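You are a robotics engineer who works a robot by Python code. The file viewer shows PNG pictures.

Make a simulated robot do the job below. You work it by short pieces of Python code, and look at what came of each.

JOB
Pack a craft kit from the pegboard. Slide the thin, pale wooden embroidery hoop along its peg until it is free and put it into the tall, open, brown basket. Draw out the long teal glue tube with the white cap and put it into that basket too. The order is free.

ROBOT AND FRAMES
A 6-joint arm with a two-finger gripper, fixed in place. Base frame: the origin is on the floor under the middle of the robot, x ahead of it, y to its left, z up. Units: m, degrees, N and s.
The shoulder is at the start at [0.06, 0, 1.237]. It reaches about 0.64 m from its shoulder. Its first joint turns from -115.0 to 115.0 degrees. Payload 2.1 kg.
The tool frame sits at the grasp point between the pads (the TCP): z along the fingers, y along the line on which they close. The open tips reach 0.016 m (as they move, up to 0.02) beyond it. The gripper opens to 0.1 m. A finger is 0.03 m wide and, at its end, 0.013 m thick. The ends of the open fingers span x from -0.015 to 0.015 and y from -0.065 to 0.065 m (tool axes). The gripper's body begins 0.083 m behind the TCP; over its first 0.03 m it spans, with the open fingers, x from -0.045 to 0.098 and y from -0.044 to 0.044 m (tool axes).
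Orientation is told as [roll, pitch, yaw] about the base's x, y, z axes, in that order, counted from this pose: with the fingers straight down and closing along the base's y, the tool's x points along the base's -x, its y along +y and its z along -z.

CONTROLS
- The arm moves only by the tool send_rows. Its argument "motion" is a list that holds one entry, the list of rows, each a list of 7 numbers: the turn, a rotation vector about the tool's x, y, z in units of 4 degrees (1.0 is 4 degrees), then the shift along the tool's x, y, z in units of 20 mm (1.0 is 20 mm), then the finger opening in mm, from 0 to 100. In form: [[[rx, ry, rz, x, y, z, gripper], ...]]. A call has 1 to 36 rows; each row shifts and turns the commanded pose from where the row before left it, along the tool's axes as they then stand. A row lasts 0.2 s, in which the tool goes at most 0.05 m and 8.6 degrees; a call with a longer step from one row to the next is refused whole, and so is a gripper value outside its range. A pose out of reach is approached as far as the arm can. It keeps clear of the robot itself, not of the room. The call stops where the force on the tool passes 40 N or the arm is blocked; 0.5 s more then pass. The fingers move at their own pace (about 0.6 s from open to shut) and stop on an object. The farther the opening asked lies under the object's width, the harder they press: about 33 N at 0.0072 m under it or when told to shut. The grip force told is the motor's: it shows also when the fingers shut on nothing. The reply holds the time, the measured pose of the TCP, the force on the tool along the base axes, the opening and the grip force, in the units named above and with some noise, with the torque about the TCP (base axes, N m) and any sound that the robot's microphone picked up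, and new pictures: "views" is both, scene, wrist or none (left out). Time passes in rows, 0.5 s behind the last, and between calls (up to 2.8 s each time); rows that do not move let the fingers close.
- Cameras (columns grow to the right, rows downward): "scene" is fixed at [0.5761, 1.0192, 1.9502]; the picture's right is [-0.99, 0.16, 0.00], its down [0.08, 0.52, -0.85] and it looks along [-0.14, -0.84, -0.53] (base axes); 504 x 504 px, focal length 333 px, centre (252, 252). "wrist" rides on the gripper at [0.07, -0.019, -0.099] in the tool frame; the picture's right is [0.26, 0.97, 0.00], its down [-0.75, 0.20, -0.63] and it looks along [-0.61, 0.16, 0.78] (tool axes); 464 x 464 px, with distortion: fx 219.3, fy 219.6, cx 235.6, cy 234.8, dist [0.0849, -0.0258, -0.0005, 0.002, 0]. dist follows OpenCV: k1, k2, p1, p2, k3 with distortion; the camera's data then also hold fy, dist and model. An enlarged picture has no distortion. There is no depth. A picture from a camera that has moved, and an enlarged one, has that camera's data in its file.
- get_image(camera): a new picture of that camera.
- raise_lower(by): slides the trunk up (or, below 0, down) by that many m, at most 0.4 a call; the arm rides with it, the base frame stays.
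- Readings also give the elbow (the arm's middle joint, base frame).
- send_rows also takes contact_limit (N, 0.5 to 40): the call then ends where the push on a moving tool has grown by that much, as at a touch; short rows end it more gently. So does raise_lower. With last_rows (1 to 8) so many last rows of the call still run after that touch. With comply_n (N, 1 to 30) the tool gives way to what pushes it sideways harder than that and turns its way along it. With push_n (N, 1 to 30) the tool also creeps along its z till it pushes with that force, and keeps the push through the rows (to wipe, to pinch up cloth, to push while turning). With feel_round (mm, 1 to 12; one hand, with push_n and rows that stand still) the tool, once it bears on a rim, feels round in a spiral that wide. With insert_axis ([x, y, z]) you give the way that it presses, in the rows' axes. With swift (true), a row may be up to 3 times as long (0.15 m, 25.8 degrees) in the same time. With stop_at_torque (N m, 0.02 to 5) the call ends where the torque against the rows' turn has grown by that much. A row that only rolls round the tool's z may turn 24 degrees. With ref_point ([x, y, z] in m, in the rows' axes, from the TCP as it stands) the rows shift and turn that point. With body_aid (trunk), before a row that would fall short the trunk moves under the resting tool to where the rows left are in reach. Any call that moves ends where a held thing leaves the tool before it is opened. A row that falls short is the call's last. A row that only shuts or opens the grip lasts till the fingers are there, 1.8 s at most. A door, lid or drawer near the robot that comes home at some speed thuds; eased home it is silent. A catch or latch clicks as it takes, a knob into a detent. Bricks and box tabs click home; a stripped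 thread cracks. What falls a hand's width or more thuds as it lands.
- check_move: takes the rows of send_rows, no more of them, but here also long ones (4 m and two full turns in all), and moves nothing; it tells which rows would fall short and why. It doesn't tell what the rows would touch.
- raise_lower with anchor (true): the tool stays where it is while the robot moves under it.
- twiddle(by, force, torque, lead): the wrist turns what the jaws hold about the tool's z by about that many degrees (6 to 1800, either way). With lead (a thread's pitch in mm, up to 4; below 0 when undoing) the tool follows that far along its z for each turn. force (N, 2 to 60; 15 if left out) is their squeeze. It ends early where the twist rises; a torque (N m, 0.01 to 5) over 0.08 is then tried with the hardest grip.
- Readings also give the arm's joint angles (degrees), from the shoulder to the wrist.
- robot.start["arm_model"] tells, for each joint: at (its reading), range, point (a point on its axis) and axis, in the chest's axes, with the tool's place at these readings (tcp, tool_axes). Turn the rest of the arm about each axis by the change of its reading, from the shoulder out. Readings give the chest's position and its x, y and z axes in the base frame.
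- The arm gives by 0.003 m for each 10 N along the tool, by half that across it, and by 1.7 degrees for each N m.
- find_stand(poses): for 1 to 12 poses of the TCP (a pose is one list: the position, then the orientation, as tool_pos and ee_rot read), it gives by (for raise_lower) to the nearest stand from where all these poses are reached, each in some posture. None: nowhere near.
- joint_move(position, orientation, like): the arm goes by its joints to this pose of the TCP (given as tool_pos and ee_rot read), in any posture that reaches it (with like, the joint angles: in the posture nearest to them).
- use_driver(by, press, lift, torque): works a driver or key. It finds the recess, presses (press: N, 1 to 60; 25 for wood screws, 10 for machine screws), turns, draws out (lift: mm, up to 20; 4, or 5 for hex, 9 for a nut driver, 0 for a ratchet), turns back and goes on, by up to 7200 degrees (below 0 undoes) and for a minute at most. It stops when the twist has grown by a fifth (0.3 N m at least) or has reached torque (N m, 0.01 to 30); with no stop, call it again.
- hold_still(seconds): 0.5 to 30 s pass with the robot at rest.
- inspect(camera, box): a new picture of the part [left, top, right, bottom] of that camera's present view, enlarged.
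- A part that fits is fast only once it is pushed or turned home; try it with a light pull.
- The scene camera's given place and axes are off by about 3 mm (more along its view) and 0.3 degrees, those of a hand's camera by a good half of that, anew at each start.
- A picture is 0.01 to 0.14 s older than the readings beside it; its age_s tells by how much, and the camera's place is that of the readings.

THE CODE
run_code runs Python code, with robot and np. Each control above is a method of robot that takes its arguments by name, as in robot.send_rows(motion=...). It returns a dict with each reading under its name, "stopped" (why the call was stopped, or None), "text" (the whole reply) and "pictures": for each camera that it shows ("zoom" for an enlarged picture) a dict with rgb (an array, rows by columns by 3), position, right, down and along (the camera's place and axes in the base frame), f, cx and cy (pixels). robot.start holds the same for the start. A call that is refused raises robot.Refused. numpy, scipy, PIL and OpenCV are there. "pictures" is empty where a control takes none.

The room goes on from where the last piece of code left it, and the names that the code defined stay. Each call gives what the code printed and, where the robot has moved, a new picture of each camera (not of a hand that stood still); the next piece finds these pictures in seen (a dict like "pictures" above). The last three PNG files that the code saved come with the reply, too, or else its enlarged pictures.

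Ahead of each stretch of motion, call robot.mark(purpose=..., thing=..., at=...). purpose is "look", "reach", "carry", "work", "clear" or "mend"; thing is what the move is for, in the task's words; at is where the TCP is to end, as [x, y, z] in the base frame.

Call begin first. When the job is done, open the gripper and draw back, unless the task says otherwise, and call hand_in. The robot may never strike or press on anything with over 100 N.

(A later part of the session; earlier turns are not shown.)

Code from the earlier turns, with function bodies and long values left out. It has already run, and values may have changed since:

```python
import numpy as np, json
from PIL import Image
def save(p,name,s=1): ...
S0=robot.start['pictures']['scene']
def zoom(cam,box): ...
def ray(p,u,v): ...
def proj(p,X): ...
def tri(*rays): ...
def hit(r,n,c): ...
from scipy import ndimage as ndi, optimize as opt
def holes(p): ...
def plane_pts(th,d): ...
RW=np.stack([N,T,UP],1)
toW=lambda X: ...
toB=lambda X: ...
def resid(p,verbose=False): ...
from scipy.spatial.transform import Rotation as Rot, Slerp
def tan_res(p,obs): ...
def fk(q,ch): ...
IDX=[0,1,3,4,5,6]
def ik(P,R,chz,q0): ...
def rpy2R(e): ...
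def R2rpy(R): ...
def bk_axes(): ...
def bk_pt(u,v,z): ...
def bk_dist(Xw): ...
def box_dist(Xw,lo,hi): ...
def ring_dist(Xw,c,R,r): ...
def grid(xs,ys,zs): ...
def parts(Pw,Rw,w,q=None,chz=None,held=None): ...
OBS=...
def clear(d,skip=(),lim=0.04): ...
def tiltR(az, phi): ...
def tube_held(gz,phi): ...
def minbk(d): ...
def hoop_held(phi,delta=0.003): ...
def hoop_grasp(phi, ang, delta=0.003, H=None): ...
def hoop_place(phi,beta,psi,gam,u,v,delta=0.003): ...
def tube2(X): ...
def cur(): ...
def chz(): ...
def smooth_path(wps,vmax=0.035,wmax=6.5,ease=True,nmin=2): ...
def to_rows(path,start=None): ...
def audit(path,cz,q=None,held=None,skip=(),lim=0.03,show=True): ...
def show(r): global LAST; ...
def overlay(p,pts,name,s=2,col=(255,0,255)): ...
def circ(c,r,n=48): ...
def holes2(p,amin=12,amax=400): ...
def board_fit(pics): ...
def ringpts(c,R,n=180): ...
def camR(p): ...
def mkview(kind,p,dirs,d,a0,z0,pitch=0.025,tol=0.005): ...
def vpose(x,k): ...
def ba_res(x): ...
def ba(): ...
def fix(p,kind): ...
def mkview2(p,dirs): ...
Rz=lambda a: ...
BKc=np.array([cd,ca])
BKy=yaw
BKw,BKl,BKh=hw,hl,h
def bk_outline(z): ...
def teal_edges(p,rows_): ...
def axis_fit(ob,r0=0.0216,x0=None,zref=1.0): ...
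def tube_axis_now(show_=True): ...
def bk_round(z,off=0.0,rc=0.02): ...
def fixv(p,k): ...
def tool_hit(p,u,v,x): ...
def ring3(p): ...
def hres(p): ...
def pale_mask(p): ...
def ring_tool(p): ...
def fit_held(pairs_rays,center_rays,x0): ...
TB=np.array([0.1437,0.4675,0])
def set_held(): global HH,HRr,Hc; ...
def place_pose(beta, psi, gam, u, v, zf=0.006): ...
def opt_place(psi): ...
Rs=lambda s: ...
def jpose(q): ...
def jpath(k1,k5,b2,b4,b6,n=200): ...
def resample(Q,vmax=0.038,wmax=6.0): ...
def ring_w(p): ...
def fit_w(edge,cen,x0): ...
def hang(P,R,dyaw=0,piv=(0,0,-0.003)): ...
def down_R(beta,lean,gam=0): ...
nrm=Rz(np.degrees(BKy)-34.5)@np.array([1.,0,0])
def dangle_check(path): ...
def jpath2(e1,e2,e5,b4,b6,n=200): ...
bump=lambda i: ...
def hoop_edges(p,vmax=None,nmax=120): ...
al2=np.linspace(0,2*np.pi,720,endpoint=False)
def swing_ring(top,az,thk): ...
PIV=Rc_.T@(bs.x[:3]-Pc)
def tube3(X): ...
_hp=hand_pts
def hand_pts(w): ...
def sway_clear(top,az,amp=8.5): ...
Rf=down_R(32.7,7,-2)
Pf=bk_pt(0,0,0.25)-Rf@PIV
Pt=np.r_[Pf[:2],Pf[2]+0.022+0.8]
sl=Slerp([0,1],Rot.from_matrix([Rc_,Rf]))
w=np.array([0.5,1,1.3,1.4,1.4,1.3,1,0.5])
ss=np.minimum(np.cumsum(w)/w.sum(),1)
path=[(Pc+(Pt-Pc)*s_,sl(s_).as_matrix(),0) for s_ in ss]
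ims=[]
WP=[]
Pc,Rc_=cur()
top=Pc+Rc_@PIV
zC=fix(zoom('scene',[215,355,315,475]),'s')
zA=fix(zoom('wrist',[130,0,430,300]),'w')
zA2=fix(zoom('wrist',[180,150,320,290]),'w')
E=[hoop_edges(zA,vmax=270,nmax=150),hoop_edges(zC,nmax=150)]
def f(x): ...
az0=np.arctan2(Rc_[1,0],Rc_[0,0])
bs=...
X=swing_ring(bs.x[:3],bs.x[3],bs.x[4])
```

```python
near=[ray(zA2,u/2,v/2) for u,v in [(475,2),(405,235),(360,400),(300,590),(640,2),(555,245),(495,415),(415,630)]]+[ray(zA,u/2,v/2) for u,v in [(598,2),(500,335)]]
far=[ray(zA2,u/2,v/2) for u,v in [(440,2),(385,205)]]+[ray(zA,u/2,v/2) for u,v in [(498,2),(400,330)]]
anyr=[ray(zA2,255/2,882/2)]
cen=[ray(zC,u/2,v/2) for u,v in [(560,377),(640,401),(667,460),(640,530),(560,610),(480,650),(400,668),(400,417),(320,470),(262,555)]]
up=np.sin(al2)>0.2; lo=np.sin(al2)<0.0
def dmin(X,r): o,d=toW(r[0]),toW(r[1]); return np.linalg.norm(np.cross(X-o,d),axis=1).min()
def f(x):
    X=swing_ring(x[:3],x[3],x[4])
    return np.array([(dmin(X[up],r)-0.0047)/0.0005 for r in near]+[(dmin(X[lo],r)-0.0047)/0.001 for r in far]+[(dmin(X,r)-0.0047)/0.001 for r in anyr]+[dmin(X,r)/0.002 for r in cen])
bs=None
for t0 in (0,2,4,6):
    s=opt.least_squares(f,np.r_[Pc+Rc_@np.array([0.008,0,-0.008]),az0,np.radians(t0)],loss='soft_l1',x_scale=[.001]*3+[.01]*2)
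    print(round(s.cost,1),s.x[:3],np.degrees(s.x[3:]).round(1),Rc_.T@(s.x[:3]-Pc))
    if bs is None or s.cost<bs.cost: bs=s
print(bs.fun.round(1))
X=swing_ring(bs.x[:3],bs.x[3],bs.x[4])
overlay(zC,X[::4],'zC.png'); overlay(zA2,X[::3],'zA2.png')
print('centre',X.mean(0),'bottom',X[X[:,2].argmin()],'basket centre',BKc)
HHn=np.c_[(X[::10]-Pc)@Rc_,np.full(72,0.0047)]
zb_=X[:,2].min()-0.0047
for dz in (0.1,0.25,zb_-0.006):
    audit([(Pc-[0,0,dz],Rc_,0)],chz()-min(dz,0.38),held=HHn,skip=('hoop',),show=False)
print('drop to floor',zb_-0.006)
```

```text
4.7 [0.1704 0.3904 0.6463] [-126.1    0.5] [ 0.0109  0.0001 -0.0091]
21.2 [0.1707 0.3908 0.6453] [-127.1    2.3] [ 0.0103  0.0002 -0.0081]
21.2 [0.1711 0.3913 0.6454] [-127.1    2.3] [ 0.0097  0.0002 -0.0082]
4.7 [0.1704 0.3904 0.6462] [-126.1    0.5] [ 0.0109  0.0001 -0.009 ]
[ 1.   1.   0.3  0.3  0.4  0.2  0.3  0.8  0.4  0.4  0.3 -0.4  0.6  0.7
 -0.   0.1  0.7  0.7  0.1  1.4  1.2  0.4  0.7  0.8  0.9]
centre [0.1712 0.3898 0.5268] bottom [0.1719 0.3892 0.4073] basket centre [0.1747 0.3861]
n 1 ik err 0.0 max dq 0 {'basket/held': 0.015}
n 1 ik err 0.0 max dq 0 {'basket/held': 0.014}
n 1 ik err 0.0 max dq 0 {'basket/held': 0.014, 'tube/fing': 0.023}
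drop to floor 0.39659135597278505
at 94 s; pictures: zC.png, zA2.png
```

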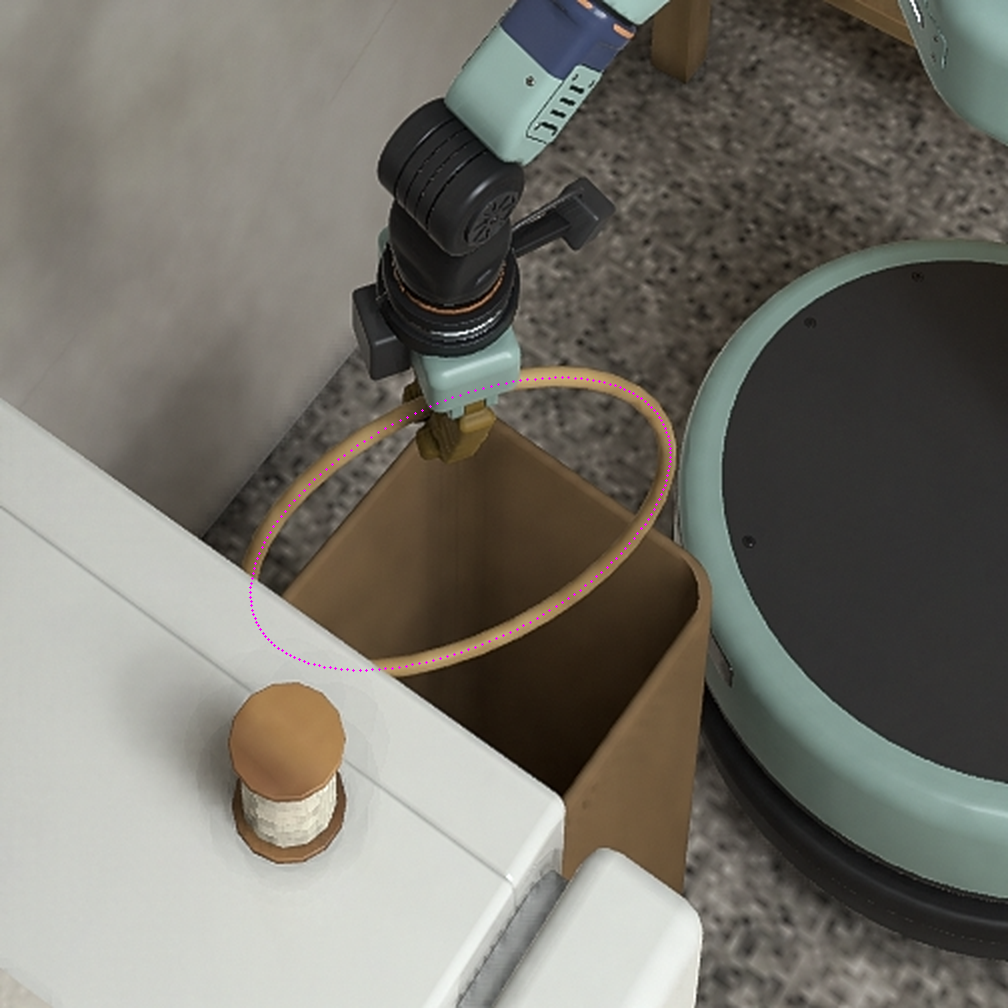

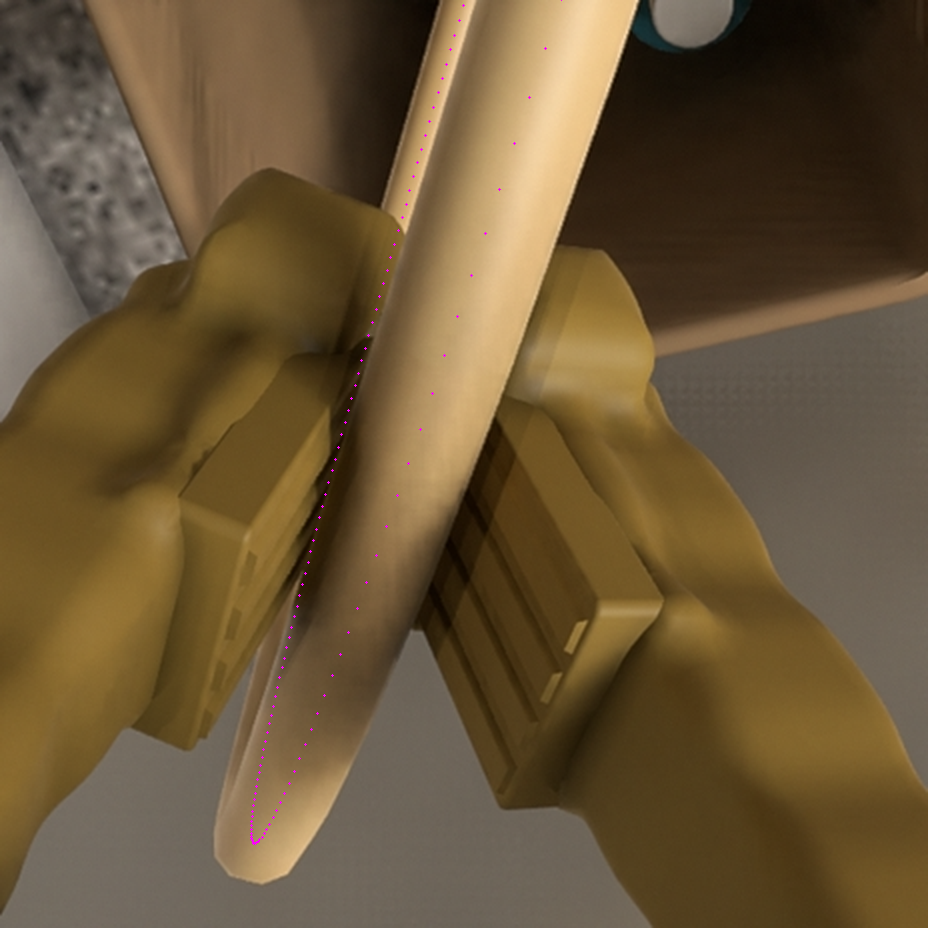

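```python
show(robot.raise_lower(by=-0.38))
Pc,Rc_=cur()
zA=fix(robot.get_image(camera='wrist')['pictures']['wrist'],'w')
overlay(zA,np.r_[Pc+HHn[:,:3]@Rc_.T,bk_round(0.006),circ([*TB[:2],0.278],0.012,20)],'zA.png')
print('hoop bottom',(Pc+HHn[:,:3]@Rc_.T)[:,2].min()-0.0047)
```

```text
stopped: None | W pos [0.1787 0.4004 0.2569] | F [0.0, 0.1, -0.2] M [0.0, 0.0, -0.01] | grip 0.0001 28.2 | q [-27.9, 82.2, 0.0, 45.6, -7.1, 56.8, 22.7] | chest 0.5759
hoop bottom 0.022591355972785093
at 98 s; pictures: scene, wrist, zA.png
```

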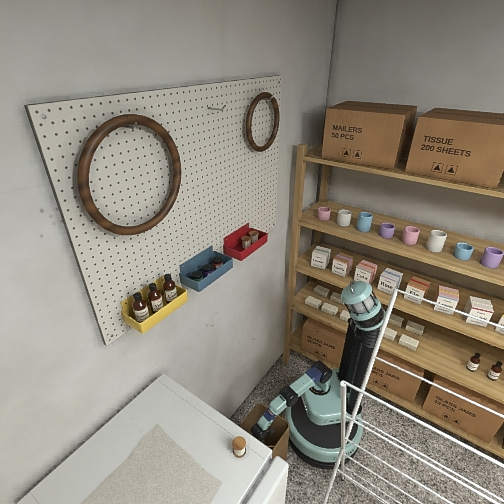

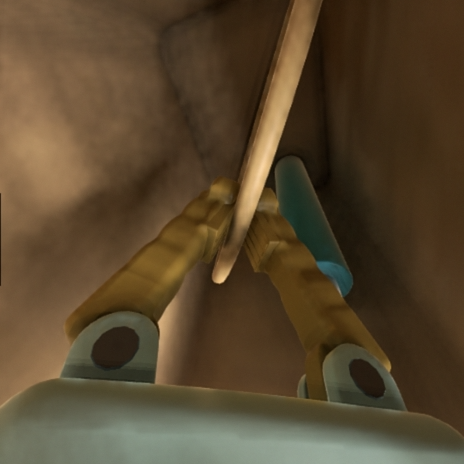

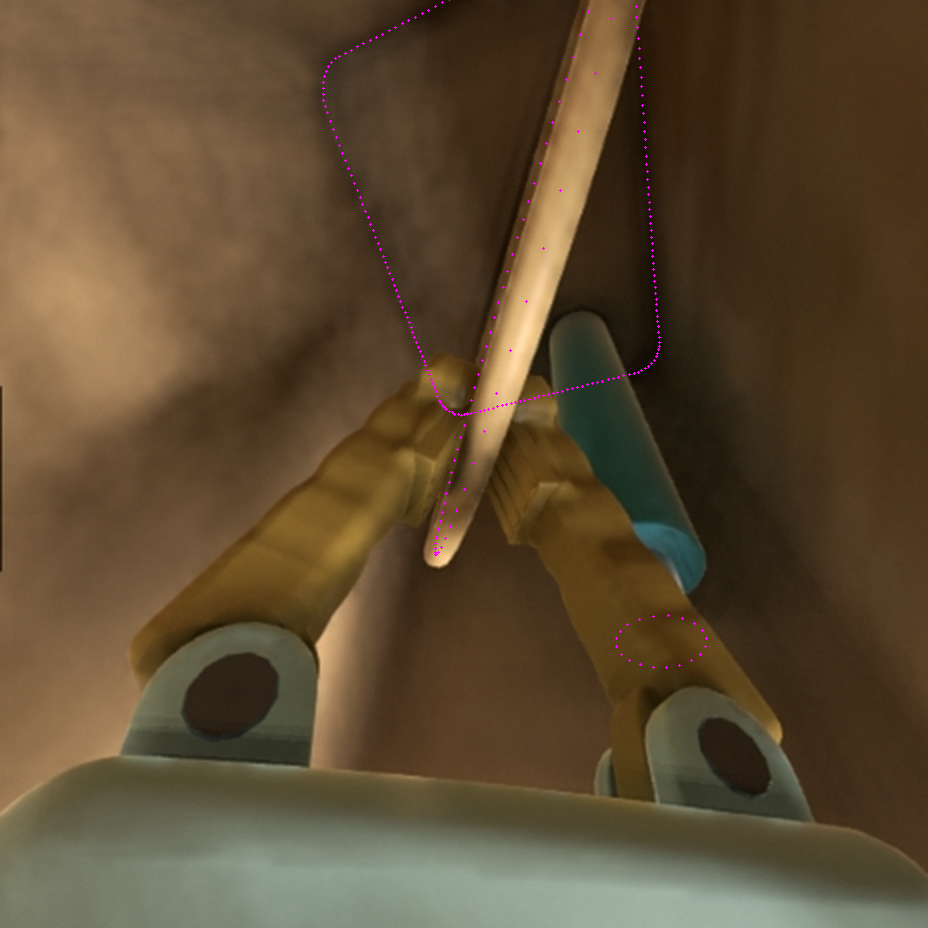

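```python
nrm=Rz(np.degrees(BKy)-33)@np.array([1.,0,0])
steps=[(0,-0.005),(0,-0.012),(0,-0.018),(0.001,-0.0215),(0.006,-0.023),(0.015,-0.0235),(0.025,-0.0245),(0.034,-0.0255),(0.039,-0.026)]
path=[(Pc+a*nrm+[0,0,b],Rc_,0) for a,b in steps]
audit(path,chz(),skip=('hoop',)); audit([(path[-1][0],Rc_,50)],chz(),skip=('hoop',))
rows=to_rows(path); t_=robot.check_move(motion=[rows])['text']; print(t_)
if t_.startswith('every row'):
    show(robot.send_rows(motion=[rows],contact_limit=4.0))
    zA=zoom('wrist',[130,60,390,320]); save(zA,'zA.png',2)
```

```text
[[-28, 84, 43, -7, 57, 22], [-28, 86, 41, -7, 57, 22], [-28, 88, 39, -7, 58, 22], [-28, 89, 38, -7, 58, 22], [-27, 89, 39, -7, 57, 22], [-26, 87, 42, -7, 55, 21], [-24, 86, 45, -8, 53, 20], [-23, 86, 47, -8, 52, 19], [-22, 85, 47, -8, 51, 18]]
n 9 ik err 0.0 max dq [1.4 2.  0.  3.  0.3 1.8 1.1] {'tube/fing': 0.019, 'basket/fing': 0.017, 'basket/body': 0.014, 'basket/cam': 0.022, 'basket/wrist': 0.028}
[[-22, 85, 47, -8, 51, 18]]
n 1 ik err 0.0 max dq 0 {'basket/fing': 0.013, 'basket/body': 0.014, 'basket/cam': 0.022, 'basket/wrist': 0.028}
every row is in reach
stopped: None | W pos [0.2098 0.3773 0.2314] | F [0.4, 0.1, -1.0] M [0.0, -0.03, -0.02] | grip 0.0001 30.9 | q [-22.3, 84.9, 0.0, 48.2, -8.1, 51.0, 18.3] | chest 0.576
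["joints allow a turn about the tool's z of: [150.0, -190.0]"]
at 101 s; pictures: scene, wrist, zA.png
```

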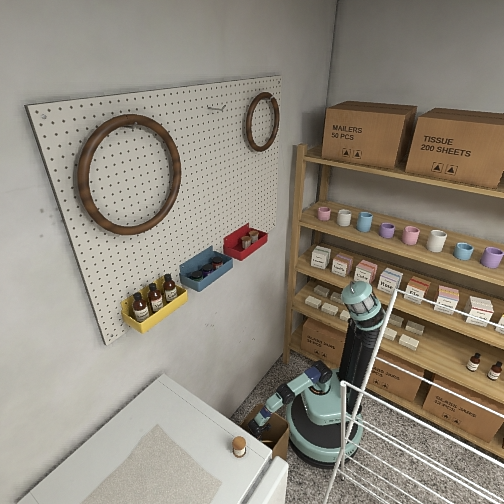

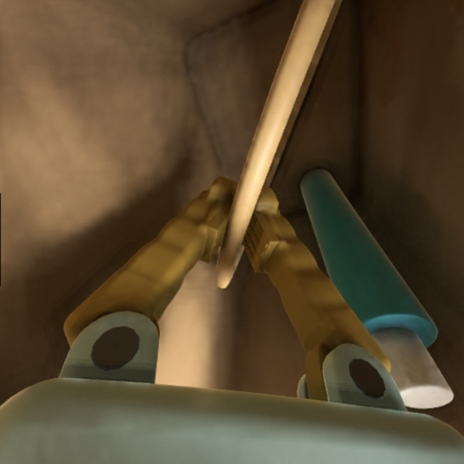

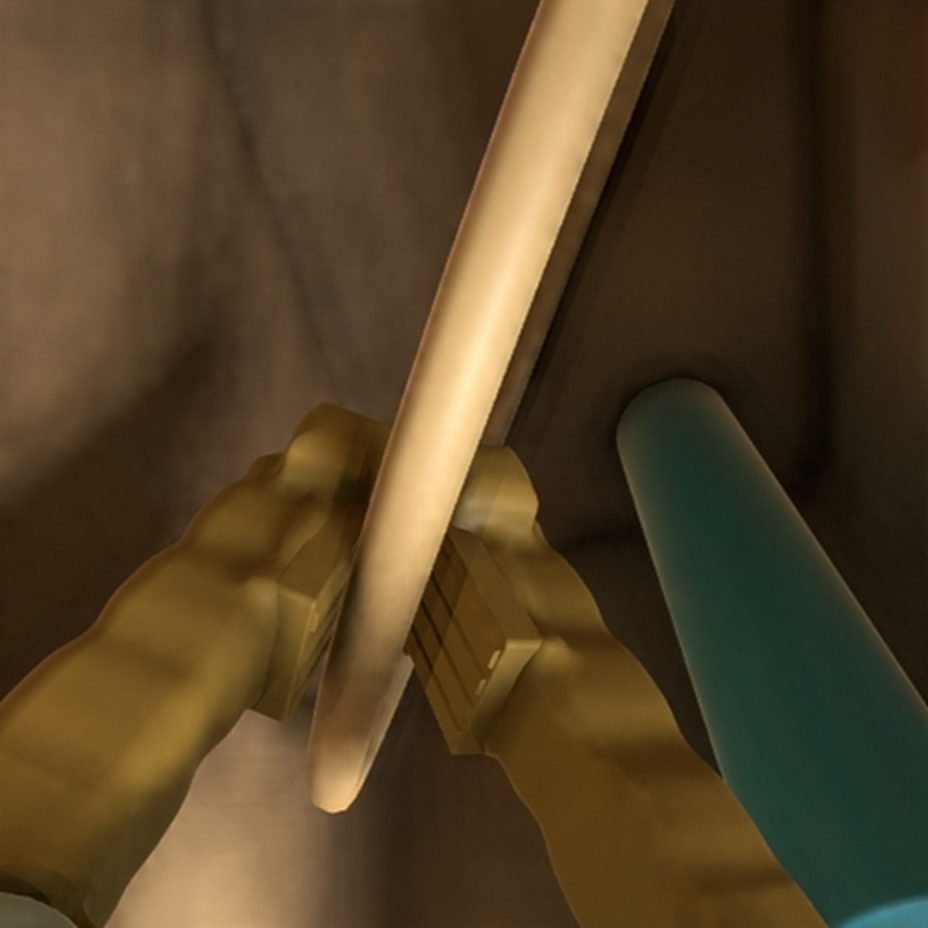

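```python
Pc,Rc_=cur()
robot.mark(purpose='clear',thing='thin, pale wooden embroidery hoop',at=[float(x) for x in toB(Pc+[0,0,0.4])])
show(robot.send_rows(motion=[[[0,0,0,0,0,0,52]]]))
zA=fix(zoom('wrist',[110,60,370,320]),'w'); save(zA,'zA.png',2)
```

```text
stopped: None | W pos [0.2098 0.3775 0.2315] | F [0.2, 1.1, -0.3] M [-0.01, 0.0, -0.02] | grip 0.052 0.0 | q [-22.3, 85.0, 0.0, 48.0, -8.1, 51.1, 18.3] | chest 0.576
['mean force: [-0.04, 0.11, 0.06]', "joints allow a turn about the tool's z of: [150.0, -190.0]"]
at 102 s; pictures: scene, wrist, zA.png
```

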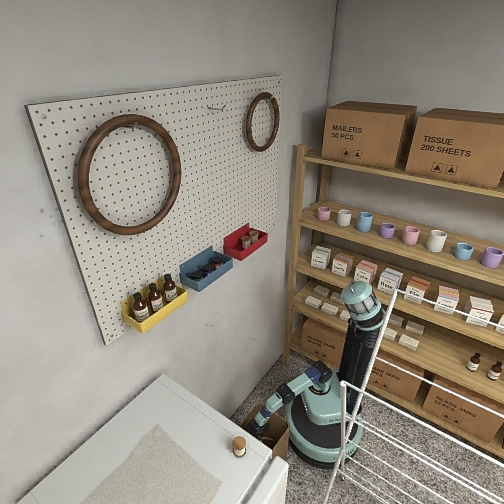

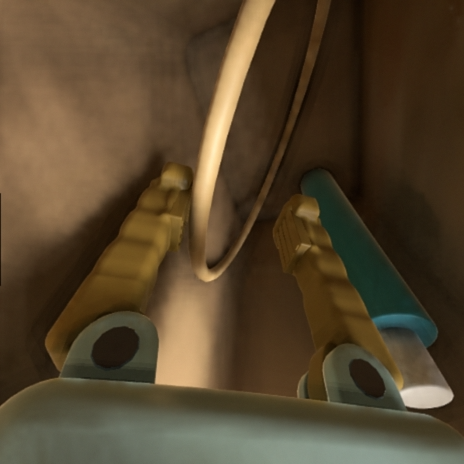

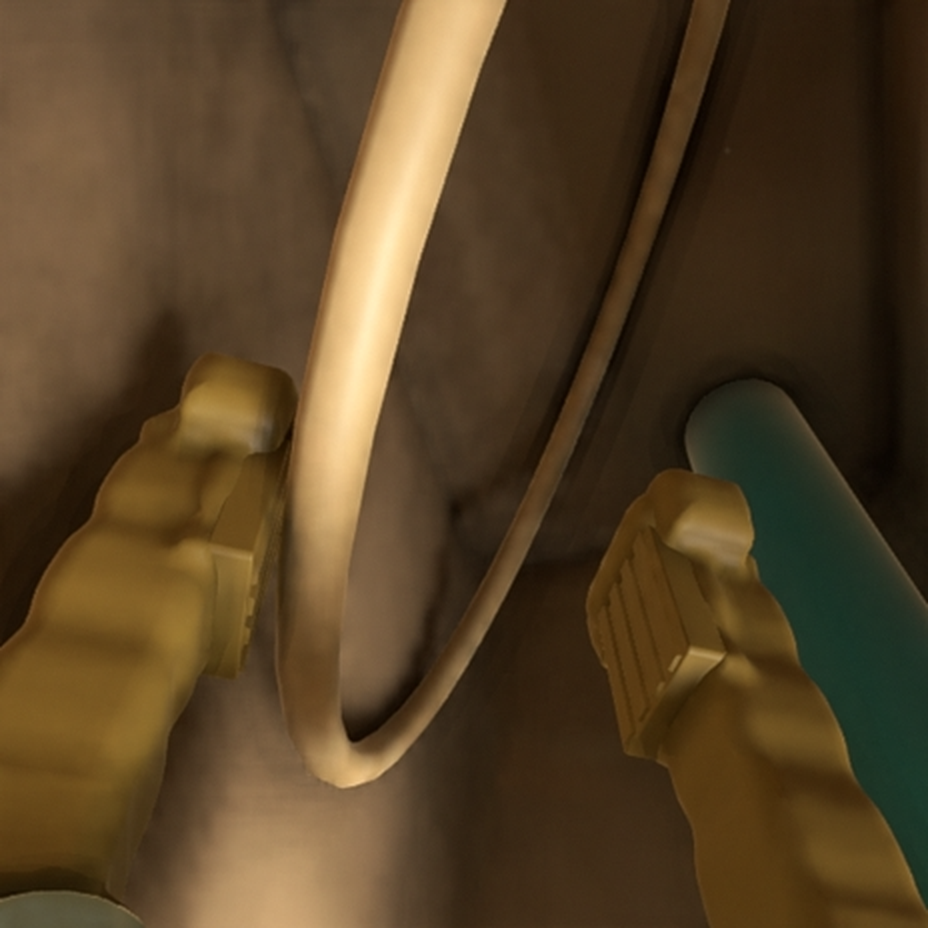

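```python
show(robot.raise_lower(by=0.40))
show(robot.send_rows(motion=[[[0,0,0,0,0,0,100]]]))
zA=zoom('wrist',[130,0,370,240]); g=np.asarray(zA['rgb']).astype(float); Image.fromarray((255*(g/255)**0.7).astype(np.uint8)).resize((928,928),Image.LANCZOS).save('zA.png')
show(robot.hold_still(seconds=1.0))
S9=robot.get_image(camera='scene')['pictures']['scene']
Image.fromarray(np.concatenate([np.asarray(S0['rgb']),np.asarray(S9['rgb'])],1).astype(np.uint8)).resize((1612,806),Image.LANCZOS).save('cmp.png')
zB=fix(zoom('wrist',[130,0,370,240]),'w'); overlay(zB,bk_round(BKh),'zB.png')
```

```text
stopped: None | W pos [0.2093 0.3759 0.6317] | F [0.0, -0.4, 0.3] M [0.0, 0.0, 0.02] | grip 0.052 0.0 | q [-22.4, 84.2, 0.0, 49.0, -8.1, 50.9, 18.4] | chest 0.9724
stopped: None | W pos [0.2092 0.376  0.6321] | F [-1.3, 0.5, 1.2] M [-0.03, 0.01, -0.03] | grip 0.0996 0.1 | q [-22.4, 84.1, 0.0, 49.1, -8.2, 50.9, 18.5] | chest 0.9723
['mean force: [-0.17, 0.34, 0.0]', "joints allow a turn about the tool's z of: [150.0, -190.0]"]
stopped: None | W pos [0.2092 0.376  0.6322] | F [0.1, -0.7, 0.7] M [-0.01, -0.03, 0.01] | grip 0.0996 0.1 | q [-22.4, 84.1, 0.0, 49.2, -8.2, 50.9, 18.5] | chest 0.9723
['mean force: [-0.09, -0.12, -0.1]']
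at 110 s; pictures: scene, wrist, zA.png, cmp.png, zB.png
```

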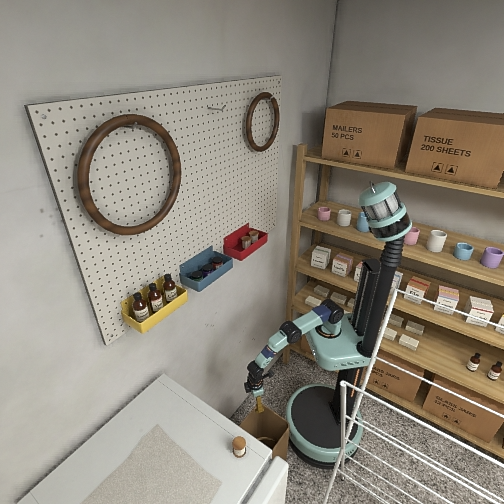

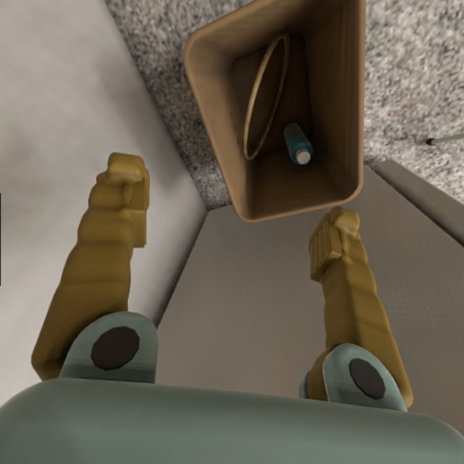

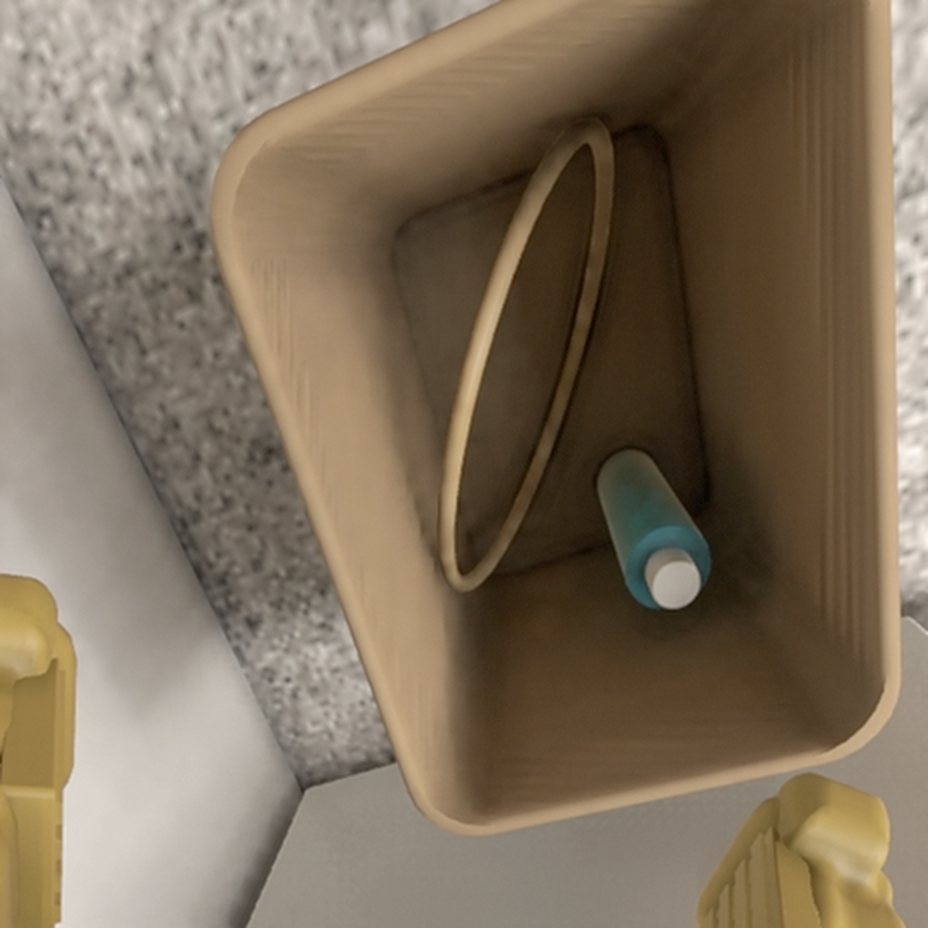

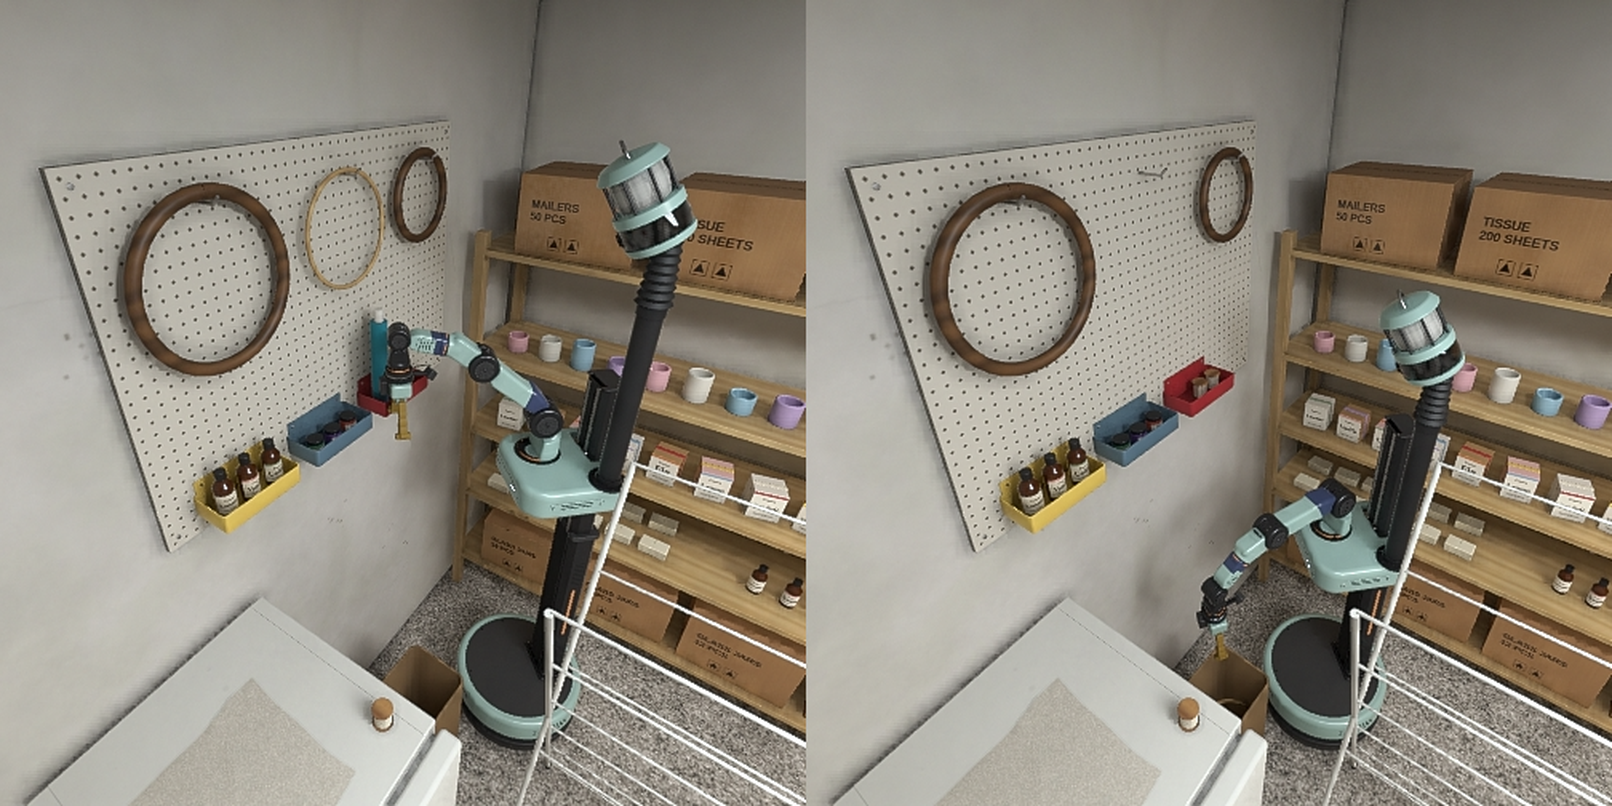

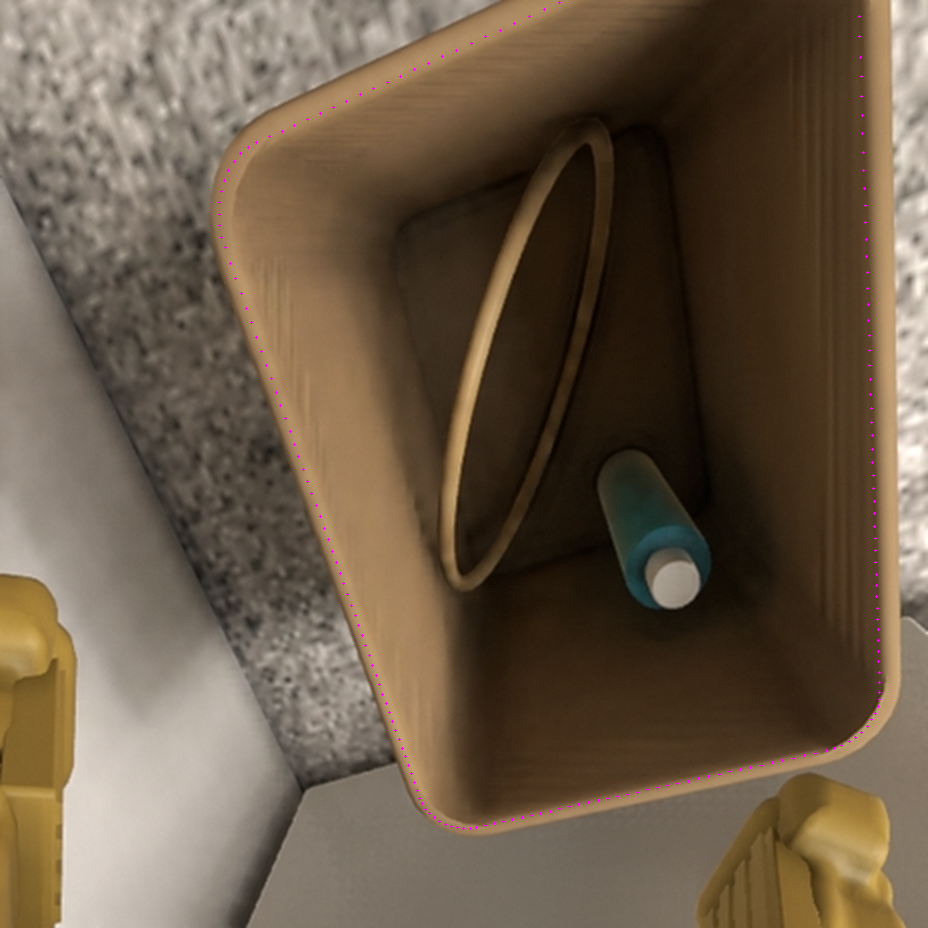

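Request:
hand_in()

```text
Handed in.
```

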